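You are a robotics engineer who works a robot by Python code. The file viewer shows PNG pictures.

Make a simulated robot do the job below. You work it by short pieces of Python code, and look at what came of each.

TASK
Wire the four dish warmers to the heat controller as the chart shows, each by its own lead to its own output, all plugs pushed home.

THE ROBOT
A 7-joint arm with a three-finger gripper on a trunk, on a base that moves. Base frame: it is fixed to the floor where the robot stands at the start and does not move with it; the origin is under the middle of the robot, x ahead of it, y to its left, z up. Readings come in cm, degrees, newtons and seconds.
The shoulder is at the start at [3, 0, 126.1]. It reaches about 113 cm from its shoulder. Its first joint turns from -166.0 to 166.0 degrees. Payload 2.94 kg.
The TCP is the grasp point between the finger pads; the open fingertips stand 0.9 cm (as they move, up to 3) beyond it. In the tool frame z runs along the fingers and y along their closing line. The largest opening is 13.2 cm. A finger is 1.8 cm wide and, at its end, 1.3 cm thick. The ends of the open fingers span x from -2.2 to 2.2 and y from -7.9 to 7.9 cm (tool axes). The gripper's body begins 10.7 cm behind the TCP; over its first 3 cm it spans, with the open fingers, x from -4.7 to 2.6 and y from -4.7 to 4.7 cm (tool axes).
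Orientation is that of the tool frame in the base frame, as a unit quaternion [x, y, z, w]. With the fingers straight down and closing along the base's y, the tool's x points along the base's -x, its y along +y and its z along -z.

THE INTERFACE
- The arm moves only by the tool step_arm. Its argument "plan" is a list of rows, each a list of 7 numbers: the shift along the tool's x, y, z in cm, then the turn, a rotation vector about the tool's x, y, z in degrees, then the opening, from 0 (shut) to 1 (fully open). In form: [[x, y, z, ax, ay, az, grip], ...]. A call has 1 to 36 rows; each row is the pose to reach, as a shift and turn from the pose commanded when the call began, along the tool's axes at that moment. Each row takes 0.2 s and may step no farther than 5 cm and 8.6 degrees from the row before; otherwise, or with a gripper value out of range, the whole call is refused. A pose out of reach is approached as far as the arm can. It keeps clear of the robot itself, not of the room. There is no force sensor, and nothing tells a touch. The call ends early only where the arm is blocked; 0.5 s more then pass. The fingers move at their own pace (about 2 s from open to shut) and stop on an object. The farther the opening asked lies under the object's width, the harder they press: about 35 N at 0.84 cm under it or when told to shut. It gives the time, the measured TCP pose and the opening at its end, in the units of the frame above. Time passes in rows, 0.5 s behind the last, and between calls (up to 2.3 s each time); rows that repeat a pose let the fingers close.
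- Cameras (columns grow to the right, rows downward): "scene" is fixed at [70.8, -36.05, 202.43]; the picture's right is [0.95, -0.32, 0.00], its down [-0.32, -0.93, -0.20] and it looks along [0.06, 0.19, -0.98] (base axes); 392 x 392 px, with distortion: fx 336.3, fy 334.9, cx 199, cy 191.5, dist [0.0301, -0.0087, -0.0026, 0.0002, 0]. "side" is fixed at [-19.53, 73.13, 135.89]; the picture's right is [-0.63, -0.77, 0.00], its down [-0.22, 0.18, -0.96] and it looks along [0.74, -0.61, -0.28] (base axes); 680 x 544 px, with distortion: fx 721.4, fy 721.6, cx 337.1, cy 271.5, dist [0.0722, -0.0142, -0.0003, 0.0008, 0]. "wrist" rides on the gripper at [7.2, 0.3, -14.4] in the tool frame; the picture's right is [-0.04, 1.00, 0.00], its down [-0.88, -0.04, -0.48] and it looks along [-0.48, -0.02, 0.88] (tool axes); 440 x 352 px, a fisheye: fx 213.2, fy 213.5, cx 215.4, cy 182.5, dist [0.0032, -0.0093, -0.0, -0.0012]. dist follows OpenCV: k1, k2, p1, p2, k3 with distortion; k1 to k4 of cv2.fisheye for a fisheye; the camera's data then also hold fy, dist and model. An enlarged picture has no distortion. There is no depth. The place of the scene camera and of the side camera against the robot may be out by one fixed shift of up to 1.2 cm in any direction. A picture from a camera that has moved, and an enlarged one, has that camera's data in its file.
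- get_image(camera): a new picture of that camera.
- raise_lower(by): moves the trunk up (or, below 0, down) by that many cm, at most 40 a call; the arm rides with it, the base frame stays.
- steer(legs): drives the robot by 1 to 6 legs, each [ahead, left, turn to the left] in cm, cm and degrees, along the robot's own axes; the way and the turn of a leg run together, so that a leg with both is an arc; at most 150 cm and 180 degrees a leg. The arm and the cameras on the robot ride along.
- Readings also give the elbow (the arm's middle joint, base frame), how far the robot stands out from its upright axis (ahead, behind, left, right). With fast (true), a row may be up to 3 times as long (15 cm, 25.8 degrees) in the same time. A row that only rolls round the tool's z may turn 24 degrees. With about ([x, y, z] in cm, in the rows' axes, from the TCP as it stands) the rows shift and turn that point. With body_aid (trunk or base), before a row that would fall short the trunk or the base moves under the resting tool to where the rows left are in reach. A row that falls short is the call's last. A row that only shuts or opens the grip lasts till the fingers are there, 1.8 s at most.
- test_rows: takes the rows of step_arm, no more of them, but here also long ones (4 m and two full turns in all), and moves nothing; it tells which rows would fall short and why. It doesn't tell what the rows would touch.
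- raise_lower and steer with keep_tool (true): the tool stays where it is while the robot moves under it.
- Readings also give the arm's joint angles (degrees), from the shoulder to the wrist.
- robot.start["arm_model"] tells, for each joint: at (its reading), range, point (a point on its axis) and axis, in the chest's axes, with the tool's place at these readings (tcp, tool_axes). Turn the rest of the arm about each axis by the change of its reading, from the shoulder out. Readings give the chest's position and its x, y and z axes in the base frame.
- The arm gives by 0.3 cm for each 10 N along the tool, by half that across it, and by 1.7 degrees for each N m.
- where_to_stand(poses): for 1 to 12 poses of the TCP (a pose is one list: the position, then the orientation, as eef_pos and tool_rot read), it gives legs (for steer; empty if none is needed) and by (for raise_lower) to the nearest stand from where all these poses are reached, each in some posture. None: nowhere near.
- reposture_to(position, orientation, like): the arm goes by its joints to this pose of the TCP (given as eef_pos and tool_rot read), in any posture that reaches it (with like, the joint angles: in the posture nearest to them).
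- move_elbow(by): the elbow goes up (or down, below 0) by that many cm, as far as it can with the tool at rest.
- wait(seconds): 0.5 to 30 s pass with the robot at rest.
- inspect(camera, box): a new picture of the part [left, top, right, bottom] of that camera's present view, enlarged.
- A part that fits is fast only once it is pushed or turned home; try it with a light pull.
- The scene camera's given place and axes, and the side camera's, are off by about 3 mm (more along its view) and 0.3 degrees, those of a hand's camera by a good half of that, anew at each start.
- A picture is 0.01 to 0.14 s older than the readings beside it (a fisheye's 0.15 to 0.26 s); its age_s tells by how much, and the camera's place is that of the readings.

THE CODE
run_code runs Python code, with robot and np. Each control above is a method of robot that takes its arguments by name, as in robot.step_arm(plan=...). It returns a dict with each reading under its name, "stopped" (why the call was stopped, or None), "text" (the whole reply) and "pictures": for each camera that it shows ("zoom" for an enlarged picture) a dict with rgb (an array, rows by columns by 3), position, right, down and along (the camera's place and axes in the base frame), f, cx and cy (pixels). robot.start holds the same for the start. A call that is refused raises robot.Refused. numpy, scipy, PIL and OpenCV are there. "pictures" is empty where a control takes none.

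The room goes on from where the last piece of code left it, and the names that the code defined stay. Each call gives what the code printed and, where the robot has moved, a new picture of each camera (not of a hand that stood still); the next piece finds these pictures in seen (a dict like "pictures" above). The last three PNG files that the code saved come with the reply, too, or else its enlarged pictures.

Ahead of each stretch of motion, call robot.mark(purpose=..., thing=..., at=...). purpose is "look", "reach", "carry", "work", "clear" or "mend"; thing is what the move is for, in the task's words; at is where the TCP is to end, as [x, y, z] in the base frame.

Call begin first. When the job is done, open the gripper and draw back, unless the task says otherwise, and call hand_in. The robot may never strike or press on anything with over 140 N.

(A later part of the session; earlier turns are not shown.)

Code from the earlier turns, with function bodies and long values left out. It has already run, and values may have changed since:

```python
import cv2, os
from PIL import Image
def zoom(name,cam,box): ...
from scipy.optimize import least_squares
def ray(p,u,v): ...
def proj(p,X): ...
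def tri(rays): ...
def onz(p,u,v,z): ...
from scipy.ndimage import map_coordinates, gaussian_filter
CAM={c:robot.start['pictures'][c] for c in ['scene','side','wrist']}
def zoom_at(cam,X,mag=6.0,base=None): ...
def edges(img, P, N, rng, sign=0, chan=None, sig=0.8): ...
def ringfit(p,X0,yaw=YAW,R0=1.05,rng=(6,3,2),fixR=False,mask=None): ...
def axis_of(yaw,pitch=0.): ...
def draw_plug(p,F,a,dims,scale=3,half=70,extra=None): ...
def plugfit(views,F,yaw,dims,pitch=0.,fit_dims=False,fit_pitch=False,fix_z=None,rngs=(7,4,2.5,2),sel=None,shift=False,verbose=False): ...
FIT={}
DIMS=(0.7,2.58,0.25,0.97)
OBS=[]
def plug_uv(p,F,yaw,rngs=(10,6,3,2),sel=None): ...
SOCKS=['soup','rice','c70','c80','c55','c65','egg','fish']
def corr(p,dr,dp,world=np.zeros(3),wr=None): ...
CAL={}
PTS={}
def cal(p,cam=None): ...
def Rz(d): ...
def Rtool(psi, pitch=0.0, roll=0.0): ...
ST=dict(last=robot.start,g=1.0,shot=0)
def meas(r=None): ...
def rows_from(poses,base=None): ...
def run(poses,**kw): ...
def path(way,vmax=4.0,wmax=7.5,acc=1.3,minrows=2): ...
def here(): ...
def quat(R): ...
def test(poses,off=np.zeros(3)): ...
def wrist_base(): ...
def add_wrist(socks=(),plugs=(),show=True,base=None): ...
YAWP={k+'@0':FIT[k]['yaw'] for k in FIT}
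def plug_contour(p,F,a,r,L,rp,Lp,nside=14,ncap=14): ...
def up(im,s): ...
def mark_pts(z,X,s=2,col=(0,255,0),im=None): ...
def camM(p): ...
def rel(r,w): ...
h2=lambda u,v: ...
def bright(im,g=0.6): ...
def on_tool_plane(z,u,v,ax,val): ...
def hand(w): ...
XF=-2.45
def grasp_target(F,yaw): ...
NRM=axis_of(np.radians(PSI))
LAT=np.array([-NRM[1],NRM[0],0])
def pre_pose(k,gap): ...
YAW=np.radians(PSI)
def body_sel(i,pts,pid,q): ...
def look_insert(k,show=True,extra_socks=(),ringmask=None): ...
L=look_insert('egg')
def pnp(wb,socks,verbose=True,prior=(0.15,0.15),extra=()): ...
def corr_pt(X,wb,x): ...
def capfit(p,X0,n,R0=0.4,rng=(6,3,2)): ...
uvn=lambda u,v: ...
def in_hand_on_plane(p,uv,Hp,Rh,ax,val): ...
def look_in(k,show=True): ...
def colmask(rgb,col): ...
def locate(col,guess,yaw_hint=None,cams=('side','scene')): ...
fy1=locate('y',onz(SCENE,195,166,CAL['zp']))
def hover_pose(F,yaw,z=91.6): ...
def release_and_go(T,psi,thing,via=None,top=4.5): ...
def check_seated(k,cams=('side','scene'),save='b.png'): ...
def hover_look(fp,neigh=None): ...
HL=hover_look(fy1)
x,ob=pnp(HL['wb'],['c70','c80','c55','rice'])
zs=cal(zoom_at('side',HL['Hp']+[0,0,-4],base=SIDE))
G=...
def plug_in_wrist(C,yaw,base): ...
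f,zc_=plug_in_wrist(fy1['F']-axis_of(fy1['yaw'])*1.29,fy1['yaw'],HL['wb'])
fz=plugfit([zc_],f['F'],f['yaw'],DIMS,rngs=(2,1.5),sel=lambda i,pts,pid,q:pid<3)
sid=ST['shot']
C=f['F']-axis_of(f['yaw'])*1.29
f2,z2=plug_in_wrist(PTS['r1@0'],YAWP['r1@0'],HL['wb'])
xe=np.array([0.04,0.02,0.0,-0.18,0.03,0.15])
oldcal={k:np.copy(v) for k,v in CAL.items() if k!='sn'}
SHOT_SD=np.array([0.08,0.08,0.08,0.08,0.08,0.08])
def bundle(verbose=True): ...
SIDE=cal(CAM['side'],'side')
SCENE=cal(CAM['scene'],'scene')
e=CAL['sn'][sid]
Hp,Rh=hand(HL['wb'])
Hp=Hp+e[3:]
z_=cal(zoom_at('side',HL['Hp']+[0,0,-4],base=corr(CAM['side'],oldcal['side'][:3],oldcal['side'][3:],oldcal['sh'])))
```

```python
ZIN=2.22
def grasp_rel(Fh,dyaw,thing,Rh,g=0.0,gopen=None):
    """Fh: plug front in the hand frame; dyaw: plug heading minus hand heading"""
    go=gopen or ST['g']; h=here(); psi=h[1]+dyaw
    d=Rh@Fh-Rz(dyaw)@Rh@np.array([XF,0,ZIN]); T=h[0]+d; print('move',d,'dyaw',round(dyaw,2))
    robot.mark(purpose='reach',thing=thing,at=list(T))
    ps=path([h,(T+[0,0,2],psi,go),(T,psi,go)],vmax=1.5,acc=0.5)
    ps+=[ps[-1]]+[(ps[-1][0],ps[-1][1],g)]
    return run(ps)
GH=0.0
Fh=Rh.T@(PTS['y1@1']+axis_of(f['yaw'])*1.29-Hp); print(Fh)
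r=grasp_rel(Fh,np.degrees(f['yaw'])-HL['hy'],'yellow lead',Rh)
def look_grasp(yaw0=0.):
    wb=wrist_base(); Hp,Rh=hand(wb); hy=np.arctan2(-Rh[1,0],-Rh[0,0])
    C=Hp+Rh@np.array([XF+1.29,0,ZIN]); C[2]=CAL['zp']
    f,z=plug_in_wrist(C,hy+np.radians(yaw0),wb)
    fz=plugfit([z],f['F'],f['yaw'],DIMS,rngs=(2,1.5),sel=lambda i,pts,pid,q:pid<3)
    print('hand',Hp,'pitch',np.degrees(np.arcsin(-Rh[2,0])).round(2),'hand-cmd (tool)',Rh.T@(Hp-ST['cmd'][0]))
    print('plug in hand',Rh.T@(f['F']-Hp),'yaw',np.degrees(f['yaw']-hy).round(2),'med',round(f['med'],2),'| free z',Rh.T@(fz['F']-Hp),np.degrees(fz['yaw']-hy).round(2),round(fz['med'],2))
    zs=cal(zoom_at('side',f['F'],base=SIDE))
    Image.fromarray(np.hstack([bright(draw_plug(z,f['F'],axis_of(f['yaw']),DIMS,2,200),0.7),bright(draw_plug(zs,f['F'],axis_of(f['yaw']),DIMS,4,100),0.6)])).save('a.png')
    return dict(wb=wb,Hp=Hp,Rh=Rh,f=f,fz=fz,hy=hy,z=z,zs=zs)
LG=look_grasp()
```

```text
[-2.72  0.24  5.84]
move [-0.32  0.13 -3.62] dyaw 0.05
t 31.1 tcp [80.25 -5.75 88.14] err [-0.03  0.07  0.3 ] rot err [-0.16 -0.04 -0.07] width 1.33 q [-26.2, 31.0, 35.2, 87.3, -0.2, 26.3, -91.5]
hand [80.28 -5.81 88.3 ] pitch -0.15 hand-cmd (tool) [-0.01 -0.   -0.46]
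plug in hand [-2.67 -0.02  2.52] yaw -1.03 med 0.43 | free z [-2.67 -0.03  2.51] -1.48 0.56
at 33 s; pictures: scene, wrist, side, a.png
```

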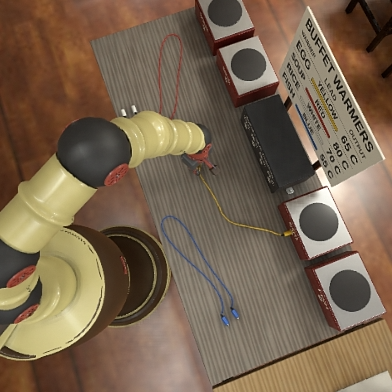

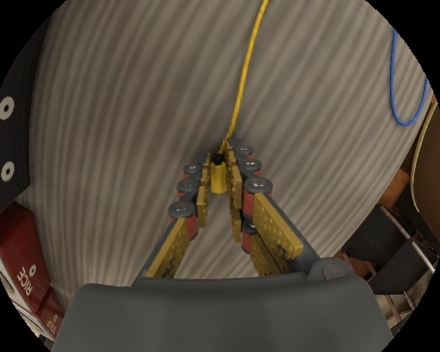

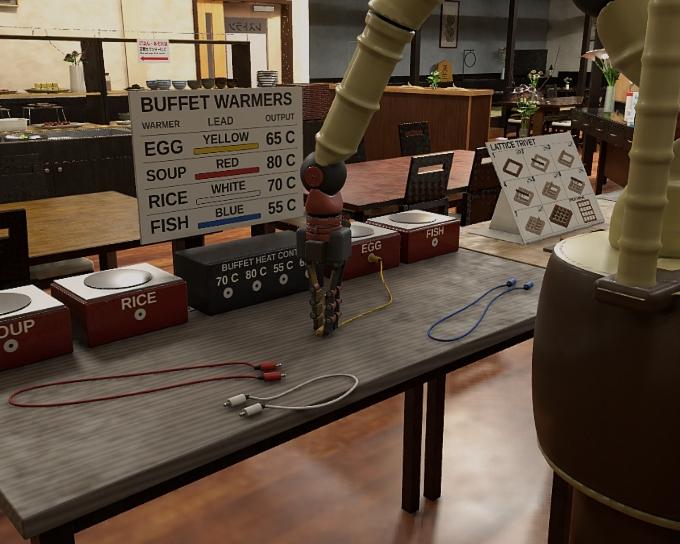

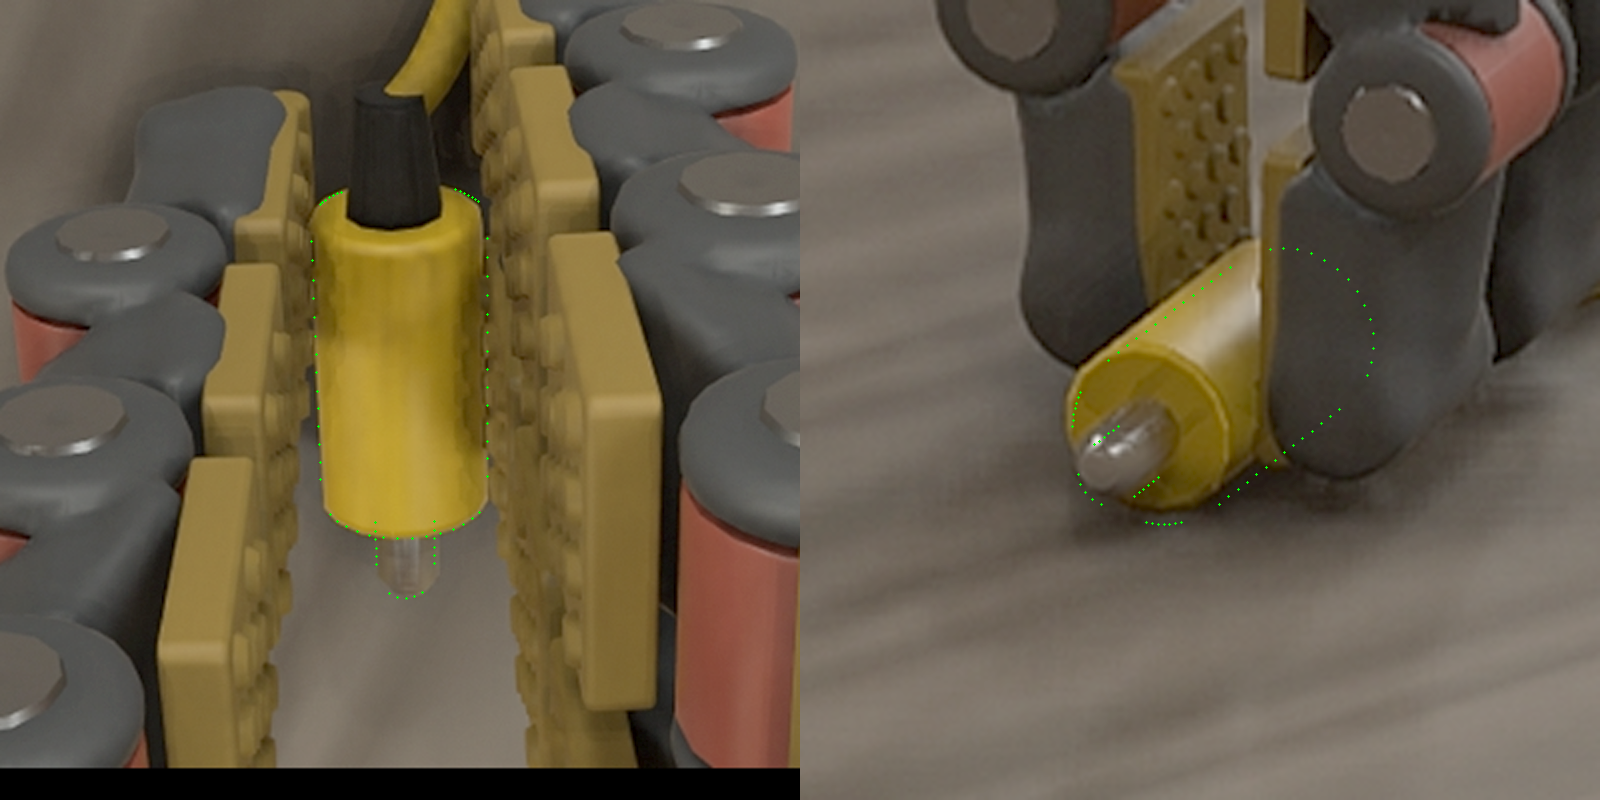

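```python
PSI=np.degrees(np.arctan2(PTS['fish'][0]-PTS['soup'][0],PTS['soup'][1]-PTS['fish'][1])); print(PSI)
NRM=axis_of(np.radians(PSI)); LAT=np.array([-NRM[1],NRM[0],0]); YAW=np.radians(PSI)
INH=dict(F=np.array([-2.65,-0.02,2.47]),yaw=-1.2)
OFF=np.array([0.05,0.0,0.25])
def carry(k,thing,gap=1.5,via=None,lift=7,vmax=3.2):
    T,psi=pre_pose(k,gap); h=here()
    robot.mark(purpose='carry',thing=thing,at=list(T))
    way=[h,(h[0]+[0,0,lift],h[1],GH)]+(via or [])+[(np.r_[T[:2]-NRM[:2]*6,T[2]+1.5],psi,GH),(T,psi,GH)]
    ps=path(way,vmax=vmax,wmax=7.8,acc=0.7); print(len(ps),T,psi)
    return run(ps+[ps[-1]])
r=carry('c65','yellow lead')
L=look_insert('c65')
x,ob=pnp(L['wb'],['c70','c80','c55'],extra=[(L['zr'],'c65',L['fr']['uv'])])
e=PTS['c65']-corr_pt(L['tip'],L['wb'],x); print('socket-tip by pnp',e@NRM,e@LAT,e[2])
```

```text
2.0170724976986927
21 [ 96.78 -18.81  91.5 ] 3.217072497698693
t 37.2 tcp [ 96.54 -18.72  91.76] err [-0.24  0.09  0.26] rot err [-0.23 -0.12  0.33] width 1.33 q [-10.2, 41.3, 26.5, 71.1, -0.2, 40.5, 6.4]
hand [ 96.61 -18.77  91.62] heading 3.41 pitch -0.04 hand-cmd [-0.17  0.04  0.13]
plug in hand [-2.65 -0.    2.47] yaw -0.28 med 0.7 | free z [-2.7  -0.01  2.56] -0.62
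socket map [101.94 -18.6   89.28] at map z [101.95 -18.54  89.28] at map x [101.94 -18.55  89.29] by size [101.97 -18.54  89.25] R 1.1005 rms 0.22 84
  socket-tip by z [ 1.73 -0.03  0.13]
  socket-tip by x [ 1.72 -0.03  0.14]
  socket-tip by size [ 1.75 -0.03  0.1 ]
  c70 [ 0.01 -0.15  0.03] 1.098 0.18 90
  c80 [ 0.   -0.07  0.02] 1.101 0.15 90
  c55 [ 0.   -0.02  0.01] 1.105 0.2 55
 pnp rot [0.01 0.   0.03] pos [-0.1  -0.06  0.13] sd [0.1  0.14 0.09 0.05 0.04 0.05] res [-0.33 -0.13  0.14 -0.2  -0.1   0.01  0.27  0.26]
socket-tip by pnp 1.8227462014643645 -0.03690420484704492 0.001962560363821808
at 37 s; pictures: scene, wrist, side, a.png, b.png
```

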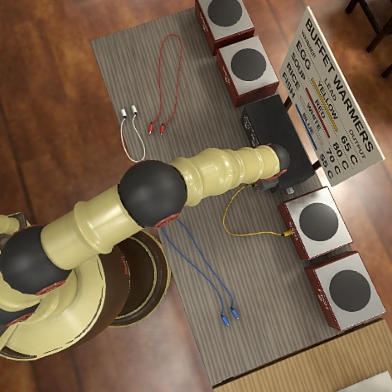

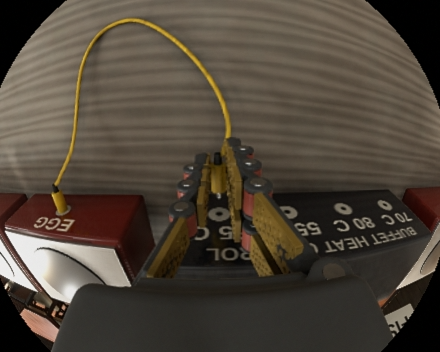

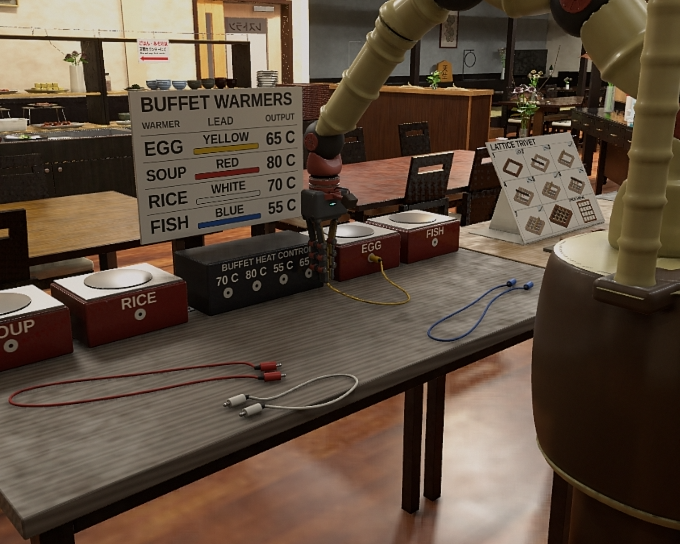

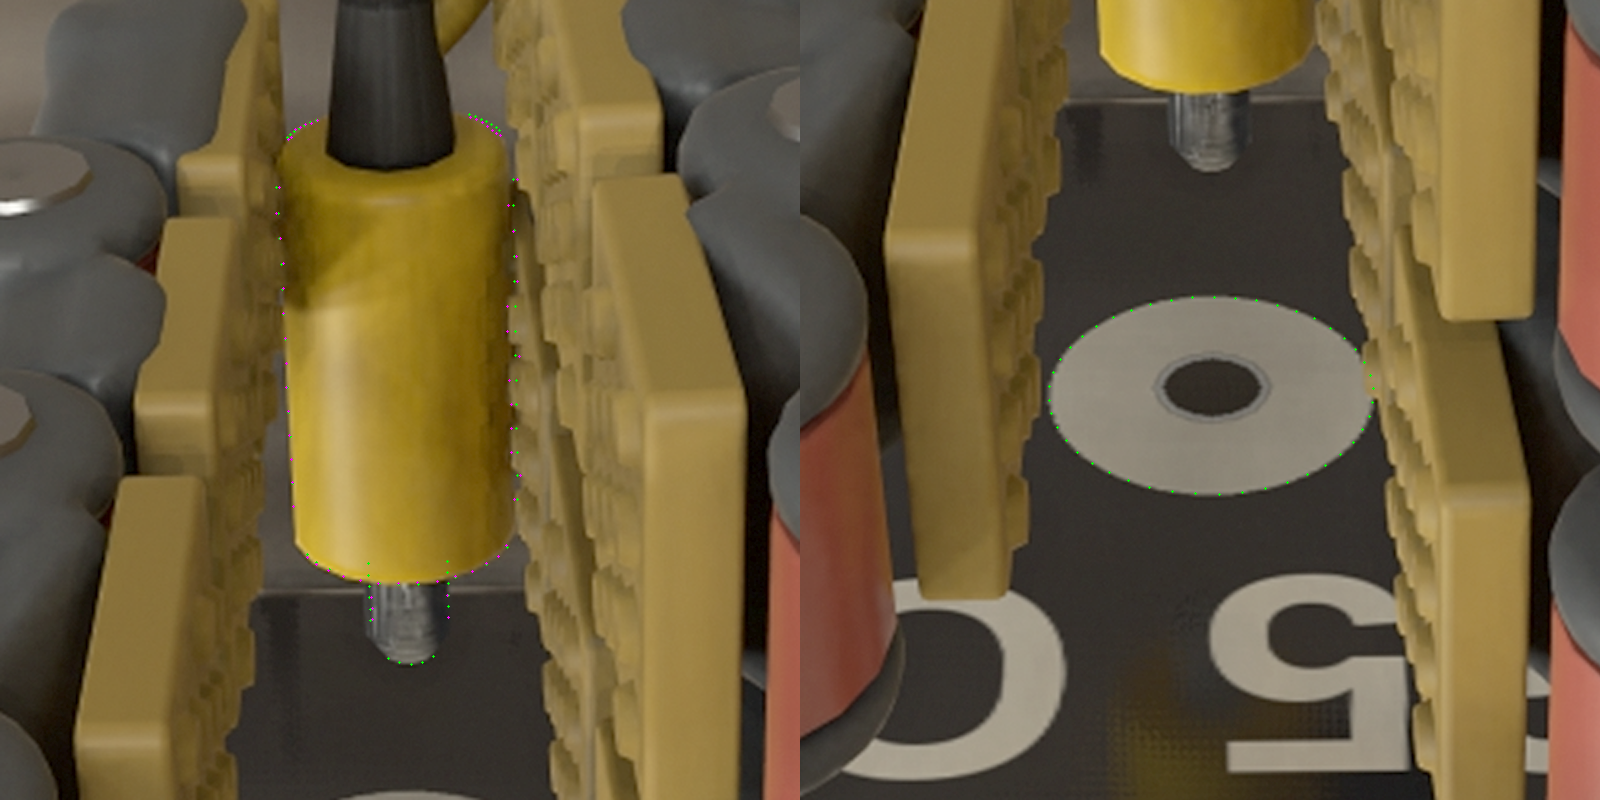

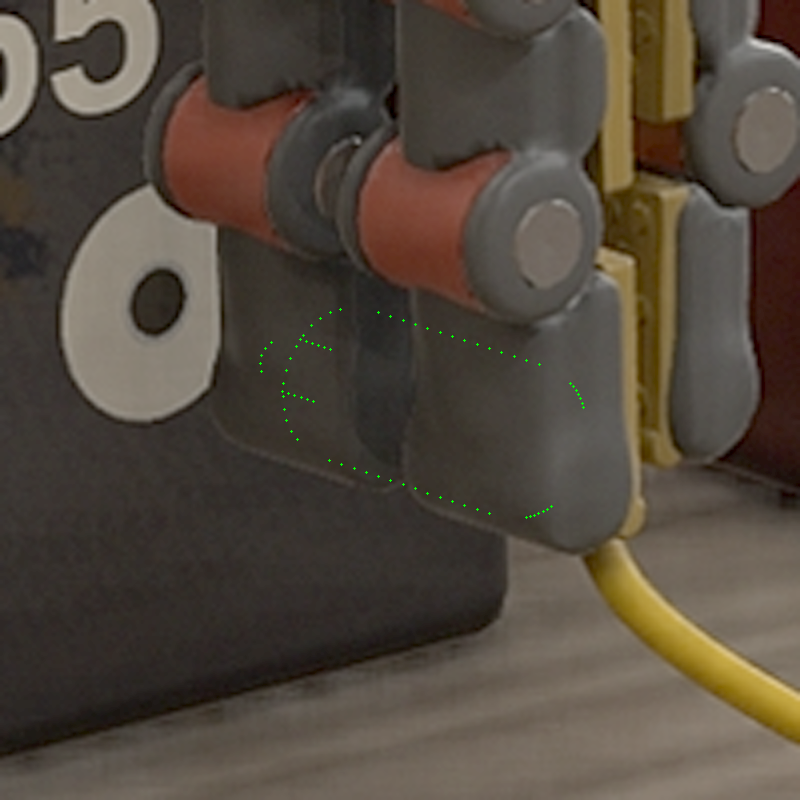

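```python
def cap_track(zs0,zs1,X):
    """shift of the hand in the side picture between two zooms, by template matching round point X"""
    c=proj(zs0,X)[0]; u,v=int(c[0]),int(c[1]); tpl=zs0['rgb'][v-14:v+15,u-14:u+15]
    m=cv2.matchTemplate(zs1['rgb'],tpl,cv2.TM_CCOEFF_NORMED); return m
INH['yaw']=-0.5
h=here(); psi=h[1]-0.8
T=h[0]+NRM*(1.8+0.55)+LAT*0.02+[0,0,0.08]
robot.mark(purpose='carry',thing='yellow lead',at=list(T))
ps=path([h,(T-NRM*1.4,psi,GH),(T,psi,GH)],vmax=0.5,acc=0.25)
print(len(ps)); r=run(ps)
M1=look_in('c65')
```

```text
7
t 38.9 tcp [ 98.72 -18.75  91.65] err [-0.4  -0.04  0.07] rot err [0.22 0.35 0.22] width 1.33 q [-9.7, 44.9, 24.5, 66.9, 0.6, 43.8, 6.2]
hand [ 98.75 -18.76  91.71] heading 2.49 pitch -0.52 hand-cmd [-0.38 -0.05  0.13]
plug in hand [-2.65 -0.03  2.47] yaw -1.34 med 0.61
ring [101.94 -18.63  89.21] 1.08 0.42 31 | body front to panel (if on axis) 0.57 lateral 0.01
at 39 s; pictures: scene, wrist, side, a.png
```

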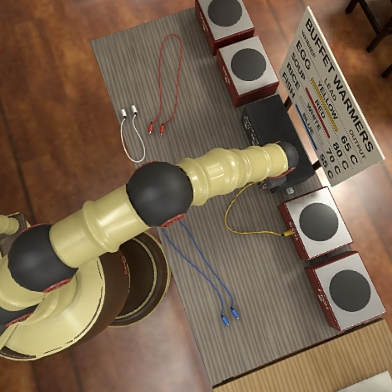

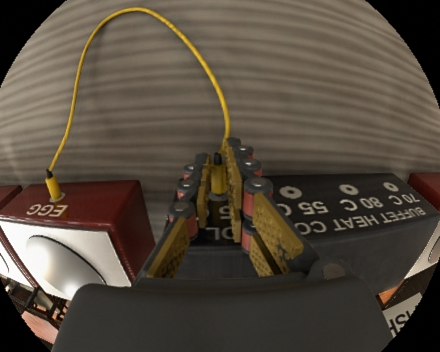

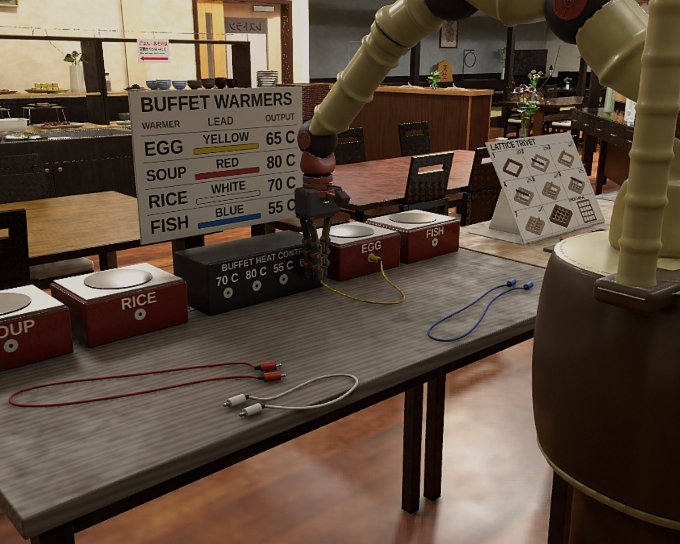

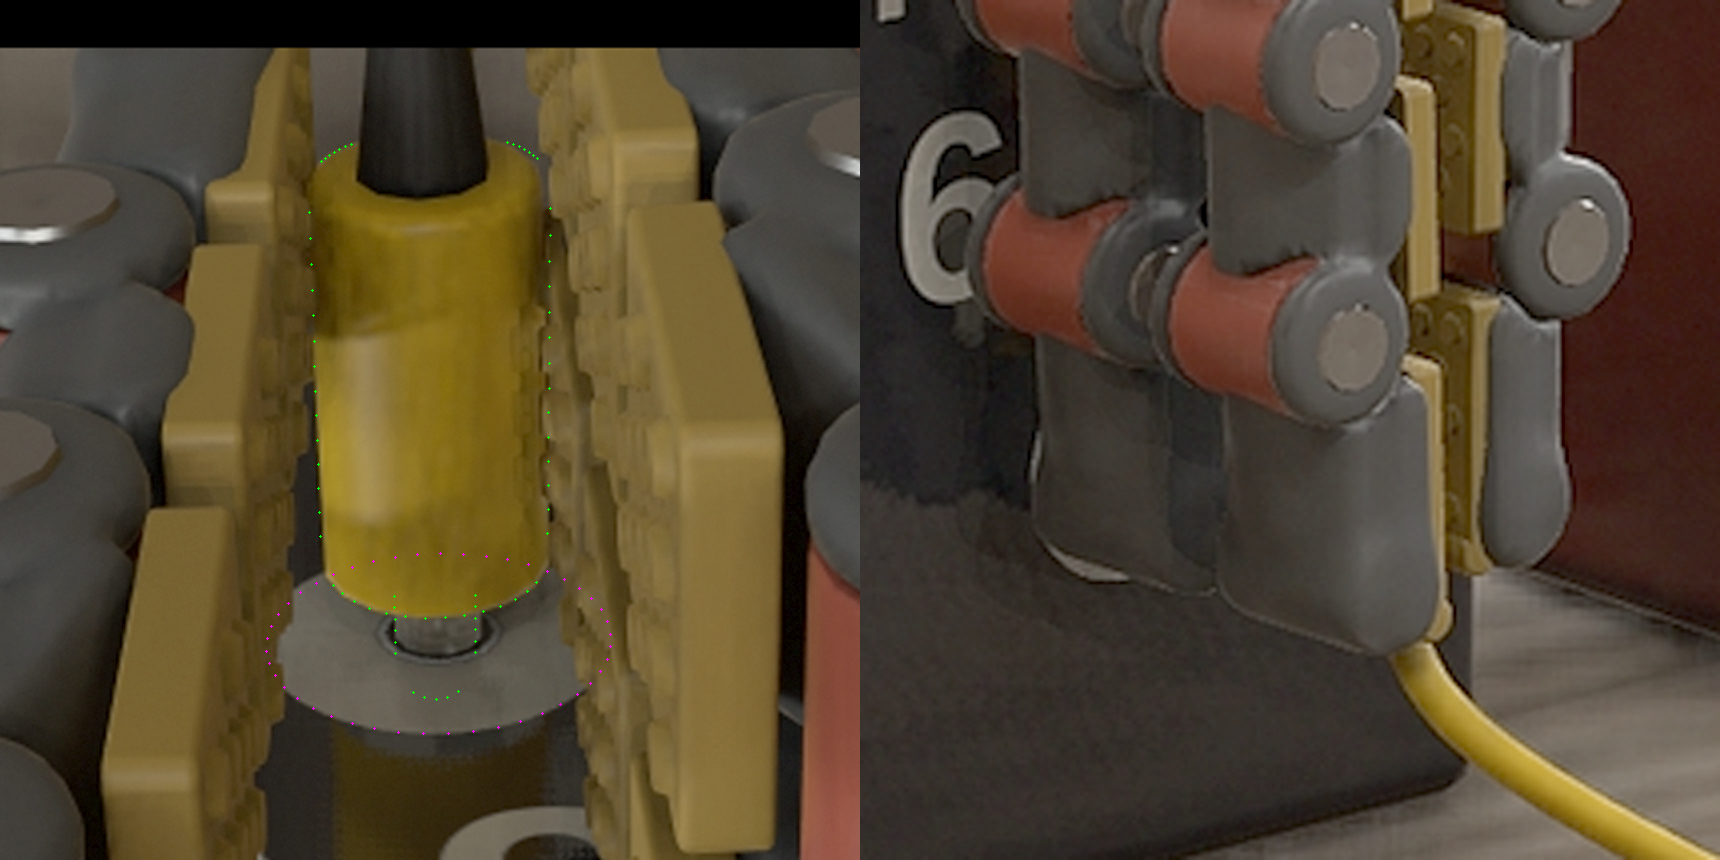

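```python
h=here(); HB=h; T=h[0]+NRM*0.85+[0,0,0.1]
robot.mark(purpose='work',thing='yellow lead',at=list(T))
ps=path([h,(T,h[1],GH,0.7)],vmax=0.3,acc=0.2)
print(len(ps)); r=run(ps)
M2=look_in('c65')
```

```text
5
t 40.1 tcp [ 99.33 -18.57  91.66] err [-0.64  0.11 -0.02] rot err [0.19 0.93 0.22] width 1.33 q [-9.7, 45.8, 24.0, 65.8, 0.5, 44.4, 6.2]
hand [ 99.4  -18.59  91.82] heading 2.62 pitch -0.34 hand-cmd [-0.58  0.08  0.15]
plug in hand [-2.64 -0.03  2.47] yaw -1.57 med 0.62
ring [101.94 -18.5   89.62] 0.963 0.32 23 | body front to panel (if on axis) 0.08 lateral -0.01
at 40 s; pictures: scene, wrist, side, a.png
```

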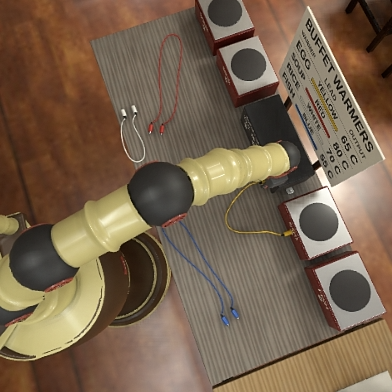

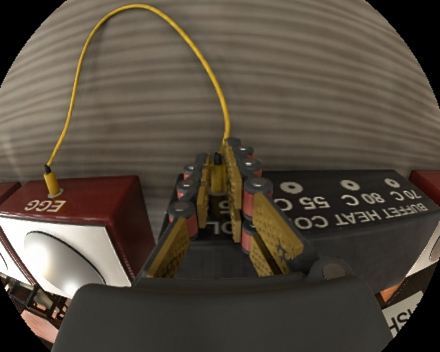

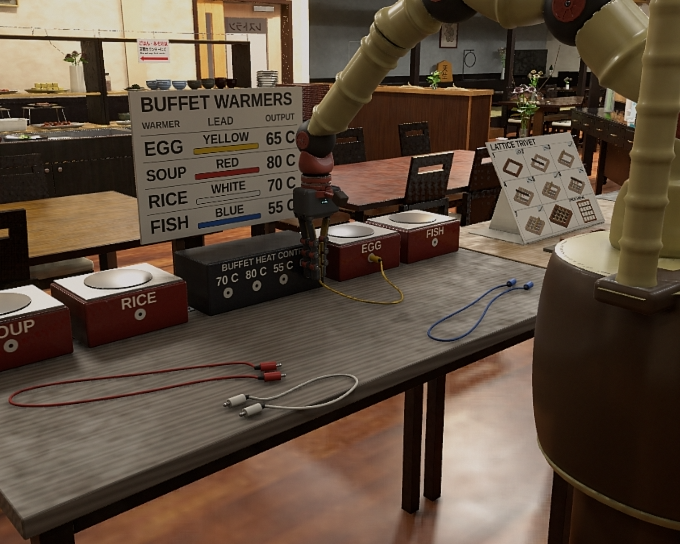

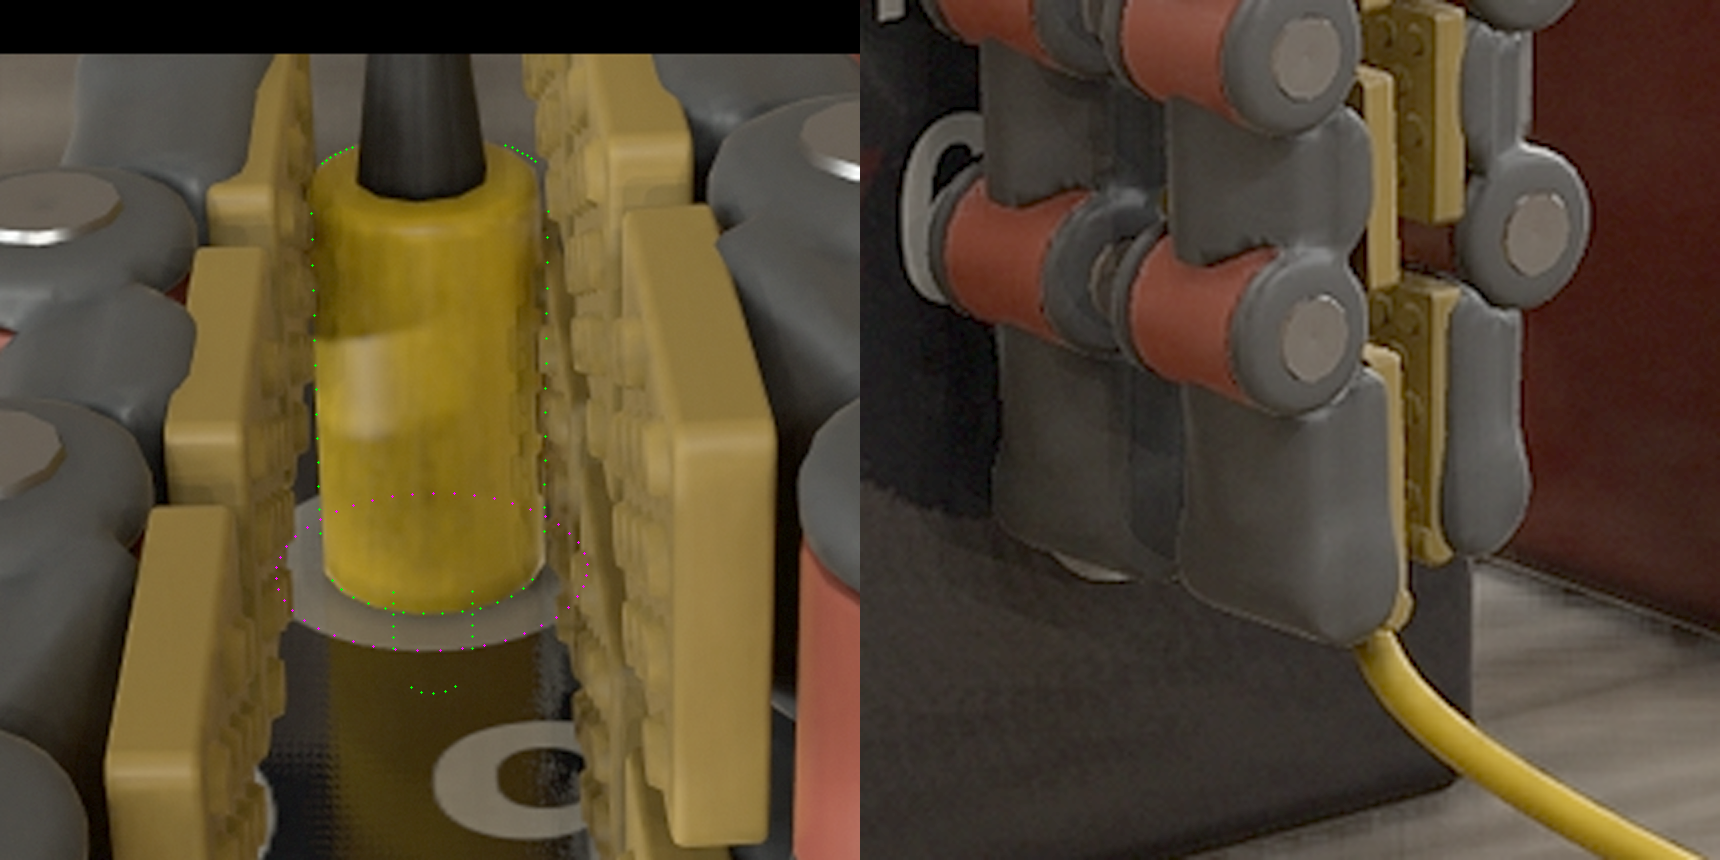

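```python
def look_in(k,show=True):
    wb=wrist_base(); Hp,Rh=hand(wb)
    F=Hp+Rh@INH['F']; hy=np.arctan2(-Rh[1,0],-Rh[0,0]); yaw=hy+np.radians(INH['yaw']); pit=np.arcsin(-Rh[2,0])
    z1=cal(zoom_at('wrist',F-axis_of(yaw)*0.5,base=cal(wb)))
    g=plugfit([z1],F,yaw,DIMS,pitch=pit,fix_z=F[2],rngs=(7,4,2,1.5),sel=lambda i,pts,pid,q:pid<3)
    fr=ringfit(z1,PTS[k],yaw=YAW,R0=1.095,rng=(14,7,3,2),fixR=True,mask=lambda th,P:(np.sin(th)>0.6))
    print('hand',Hp,'heading',np.degrees(hy).round(2),'pitch',np.degrees(pit).round(2),'hand-cmd',Hp-ST['cmd'][0])
    print('plug in hand',Rh.T@(g['F']-Hp),'yaw',np.degrees(g['yaw']-hy).round(2),'med',round(g['med'],2))
    o,d=ray(z1,*fr['uv']); S=o+d*(g['F'][2]-o[2])/d[2]; e=S-g['F']
    print('ring rms',round(fr['rms'],2),fr['n'],'| body front to panel',round(e@NRM,2),'lateral',round(e@LAT,2))
    im=draw_plug(z1,g['F'],axis_of(g['yaw'],g['pitch']),DIMS,2,215,extra=fr['P'][::2])
    if show: Image.fromarray(bright(im,0.7)).save('a.png')
    return dict(wb=wb,Hp=Hp,Rh=Rh,g=g,fr=fr,gap=e@NRM,z1=z1)
M2=look_in('c65',False)
h=here(); T=h[0]-NRM*0.55+[0,0,-0.06]
robot.mark(purpose='work',thing='yellow lead',at=list(T))
ps=path([h,(T,h[1],GH,0.0)],vmax=0.3,acc=0.2)
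print(len(ps)); r=run(ps)
M3=look_in('c65')
```

```text
hand [ 99.4  -18.59  91.82] heading 2.62 pitch -0.34 hand-cmd [-0.58  0.08  0.15]
plug in hand [-2.64 -0.03  2.47] yaw -1.51 med 0.61
ring rms 0.15 23 | body front to panel 0.0 lateral 0.0
4
t 41.0 tcp [ 99.33 -18.54  91.67] err [-0.09  0.16  0.05] rot err [ 0.11  0.35 -0.01] width 1.33 q [-9.8, 45.6, 24.1, 66.0, 0.3, 44.4, 6.7]
hand [ 99.37 -18.69  91.71] heading 2.29 pitch -0.46 hand-cmd [-0.06  0.01  0.09]
plug in hand [-2.64 -0.02  2.47] yaw -1.2 med 0.7
ring rms 0.15 23 | body front to panel 0.0 lateral -0.01
at 41 s; pictures: scene, wrist, side, a.png
```

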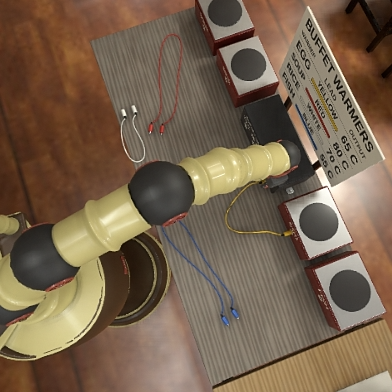

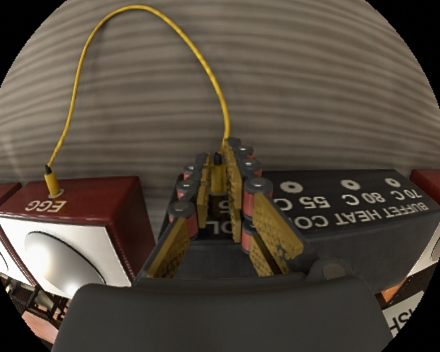

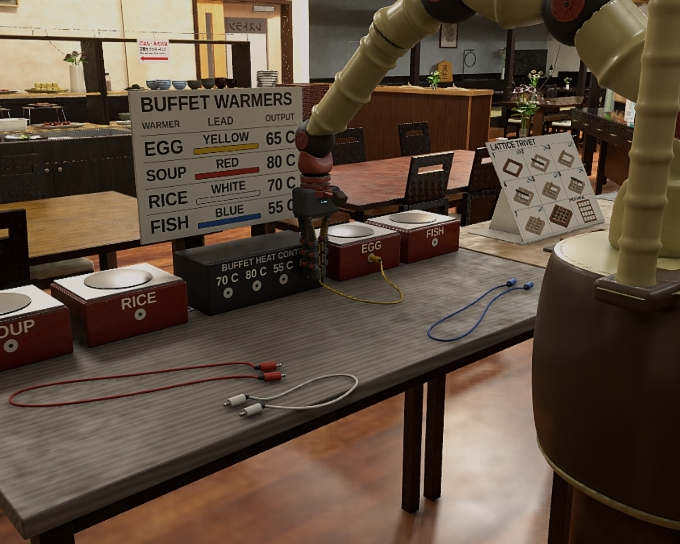

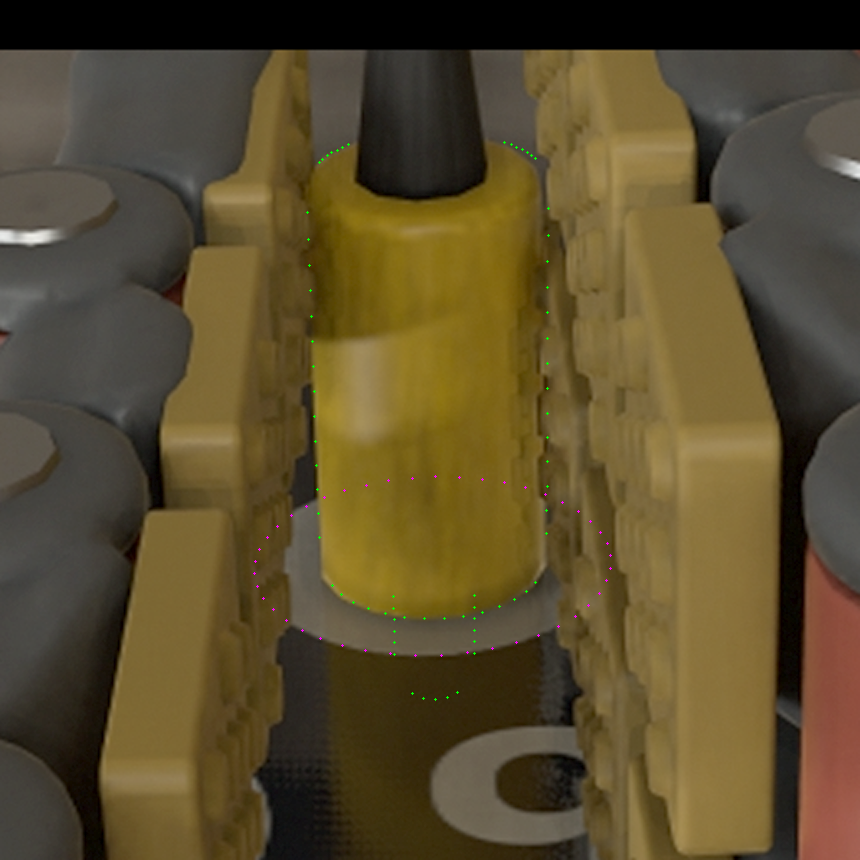

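```python
OFFT=np.array([0.0,0.05,-0.2])
fb1=dict(F=PTS['b1@0']+axis_of(FIT['b1']['yaw'])*1.29,yaw=FIT['b1']['yaw']); print(fb1)
T,psi=hover_pose(fb1['F'],fb1['yaw']); print(T,psi)
r=release_and_go(T,psi,('yellow lead','blue lead'))
_=check_seated('c65')
HL=hover_look(fb1)
```

```text
{'F': array([ 76.69, -57.64,  85.78]), 'yaw': np.float64(-1.298323097233661)}
[ 75.98 -55.29  91.4 ] -74.38843391584199
t 42.0 tcp [ 99.4  -18.82  91.75] err [-0.02 -0.12  0.13] rot err [ 0.12 -0.11  0.1 ] width 2.73 q [-9.8, 45.1, 24.3, 66.4, 0.2, 43.8, 6.6]
17
t 46.7 tcp [ 75.9  -55.35  91.45] err [-0.08 -0.06  0.05] rot err [ 0.18 -0.14  0.08] width 2.73 q [28.2, 23.4, 37.4, 93.3, 0.9, 25.6, 45.1]
c65 gap -0.01 lat -0.0 dz 0.01 yaw 2.1 pitch -0.4 med 0.2
hand [ 76.06 -55.21  91.47] heading -74.43 hand-cmd (tool) [ 0.06  0.1  -0.07] eef-cmd [-0.04 -0.1  -0.05]
plug wrist [ 76.74 -57.46  85.78] -74.1 med 0.27 fixed [ 76.69 -57.64  85.78] -74.4 in hand [-2.37  0.04  5.68]
at 47 s; pictures: scene, wrist, side, b.png, a.png
```

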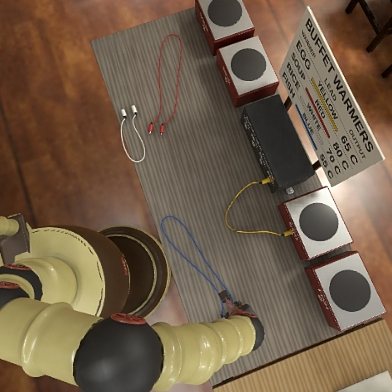

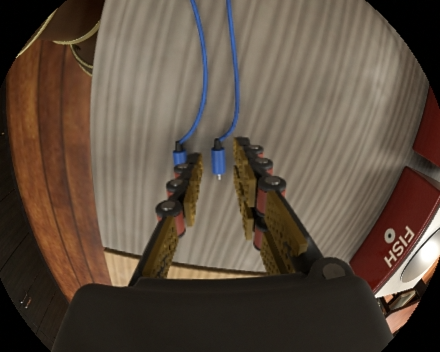

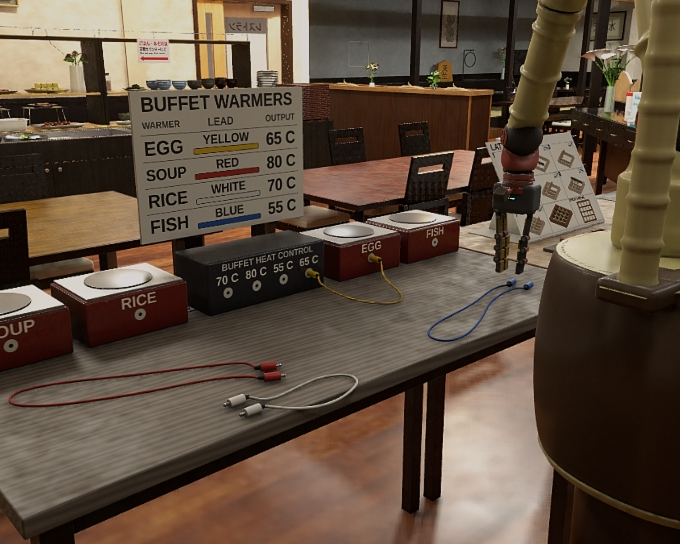

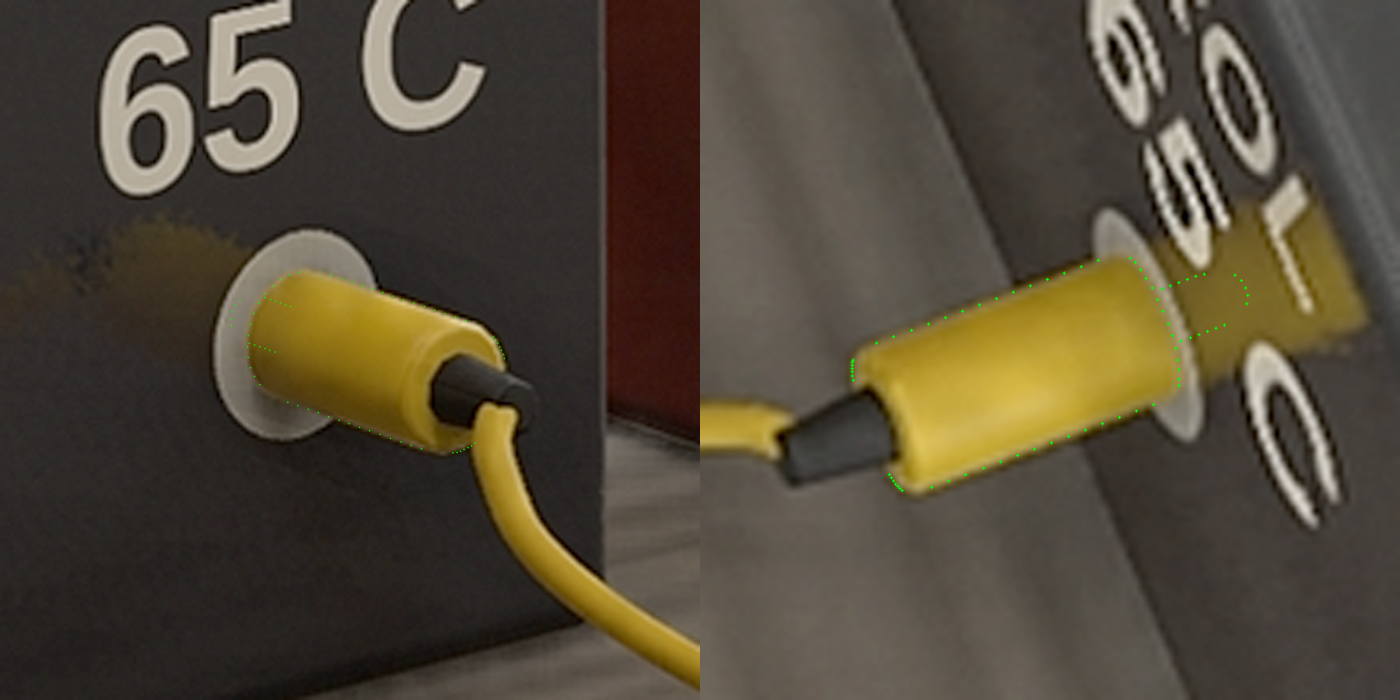

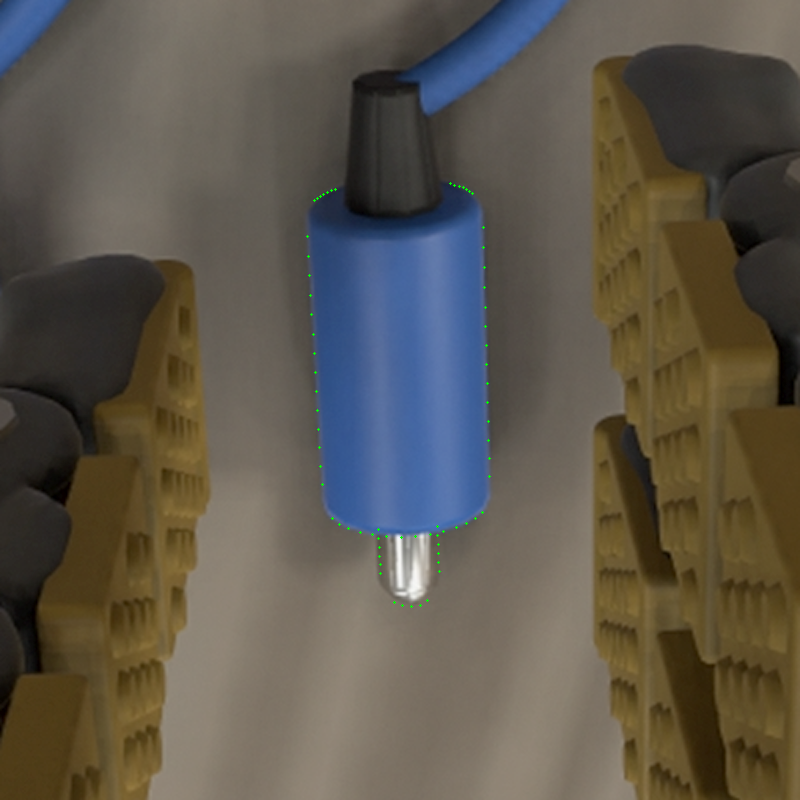

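```python
def hover_fh(HL):
    f=HL['f']; wb=HL['wb']; Hp,Rh=HL['Hp'],HL['Rh']
    z=cal(zoom_at('wrist',f['F']-axis_of(f['yaw'])*1.0,base=cal(wb)))
    fz=plugfit([z],f['F'],f['yaw'],DIMS,rngs=(3,2,1.5),sel=lambda i,pts,pid,q:pid<3)
    z_size=(Rh.T@(fz['F']-Hp))[2]-0.1; z_read=Hp[2]-CAL['zp']; z_cmd=ST['cmd'][0][2]+0.18-CAL['zp']
    zz=np.mean([np.clip(z_size,z_cmd-0.25,z_cmd+0.25),z_read,z_cmd]); print('depth by size/reading/command',np.round([z_size,z_read,z_cmd],2))
    o=Rh.T@(z['position']-Hp); d=Rh.T@(f['F']-z['position'])
    return o+d*(zz-o[2])/d[2]
Fh=hover_fh(HL); print(Fh)
r=grasp_rel(Fh,np.degrees(HL['f']['yaw'])-HL['hy'],'blue lead',HL['Rh'])
LG=look_grasp()
```

```text
depth by size/reading/command [5.74 5.7  5.81]
[-2.4   0.03  5.75]
move [ 0.02  0.07 -3.53] dyaw 0.29
t 49.4 tcp [ 76.09 -55.28  88.09] err [ 0.09 -0.06  0.22] rot err [ 0.14 -0.39  0.11] width 1.35 q [28.1, 26.8, 38.6, 91.4, 1.2, 22.7, 44.3]
hand [ 76.21 -55.29  88.11] pitch -0.12 hand-cmd (tool) [-0.12  0.19 -0.24]
plug in hand [-2.79 -0.02  2.33] yaw -0.76 med 0.5 | free z [-2.82 -0.04  2.38] -1.42 0.57
at 49 s; pictures: scene, wrist, side, a.png
```

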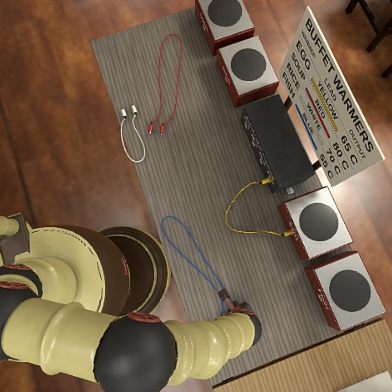

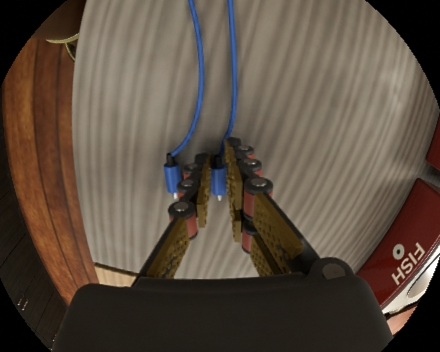

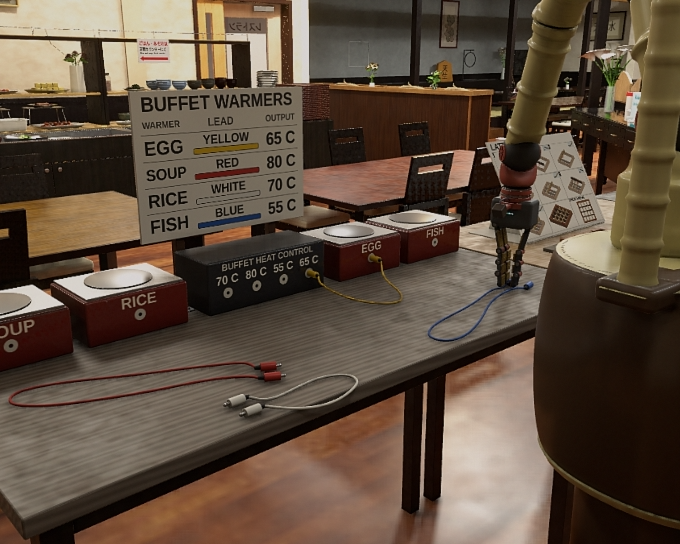

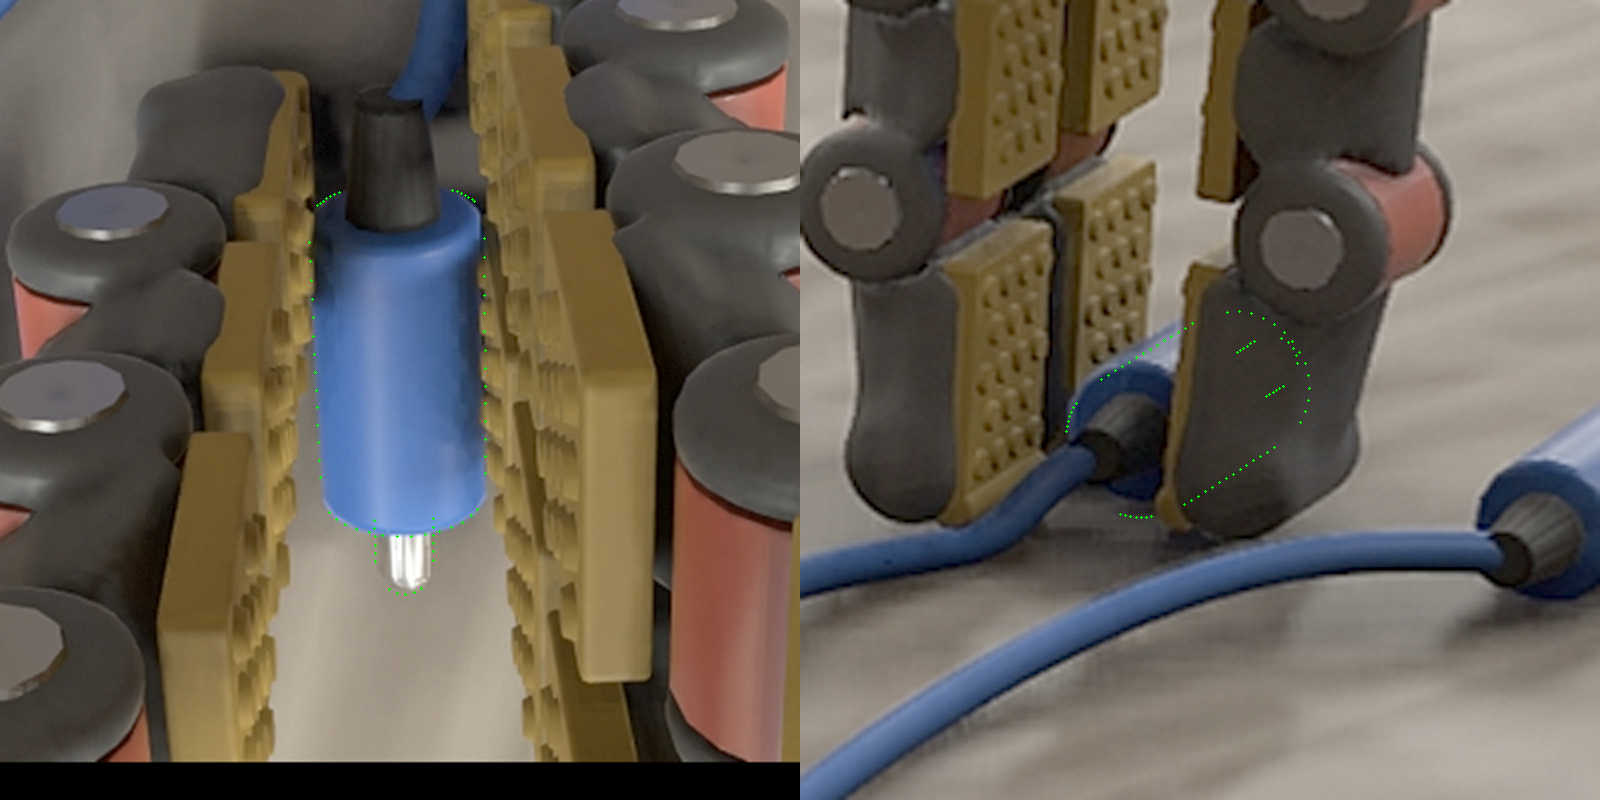

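```python
INH=dict(F=np.array([-2.79,-0.03,2.33]),yaw=-0.9)
OFF=np.array([-0.1,0.02,0.17])
def measure_socket(k,neigh):
    L=look_insert(k)
    x,ob=pnp(L['wb'],neigh,extra=[(L['zr'],k,L['fr']['uv'])])
    e=PTS[k]-corr_pt(L['tip'],L['wb'],x); L['e']=np.array([e@NRM,e@LAT,e[2]]); print('socket-tip by pnp',L['e'])
    return L
r=carry('c55','blue lead',via=[(np.array([82.,-27,96.5]),-25,GH)],lift=8)
L=measure_socket('c55',['c70','c80','fish'])
```

```text
22 [ 96.55 -11.82  91.43] 2.9170724976986926
t 54.9 tcp [ 96.44 -12.05  91.5 ] err [-0.11 -0.23  0.07] rot err [ 0.    0.   -0.17] width 1.35 q [-15.8, 42.9, 26.5, 68.0, 0.1, 42.3, 12.4]
hand [ 96.53 -11.94  91.67] heading 2.7 pitch -0.07 hand-cmd [-0.03 -0.12  0.24]
plug in hand [-2.8  -0.02  2.33] yaw -0.95 med 0.8 | free z [-2.87 -0.04  2.44] -1.46
socket map [101.71 -11.6   89.27] at map z [101.7  -11.69  89.27] at map x [101.71 -11.69  89.27] by size [101.6  -11.7   89.42] R 1.1132 rms 0.34 77
  socket-tip by z [ 1.41  0.06 -0.07]
  socket-tip by x [ 1.42  0.06 -0.07]
  socket-tip by size [1.3  0.06 0.08]
  c70 [ 0.   -0.1   0.04] 1.104 0.28 90
  c80 [ 0.   -0.09  0.03] 1.114 0.3 66
  fish [-0.    0.05  0.15] 0.991 1.35 55
 pnp rot [-0.03  0.    0.07] pos [ 0.    0.08 -0.01] sd [0.12 0.14 0.11 0.05 0.05 0.05] res [ 0.05  0.42 -0.08 -0.1   0.09 -0.35]
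socket-tip by pnp [ 1.41  0.06 -0.05]
at 55 s; pictures: scene, wrist, side, a.png, b.png
```

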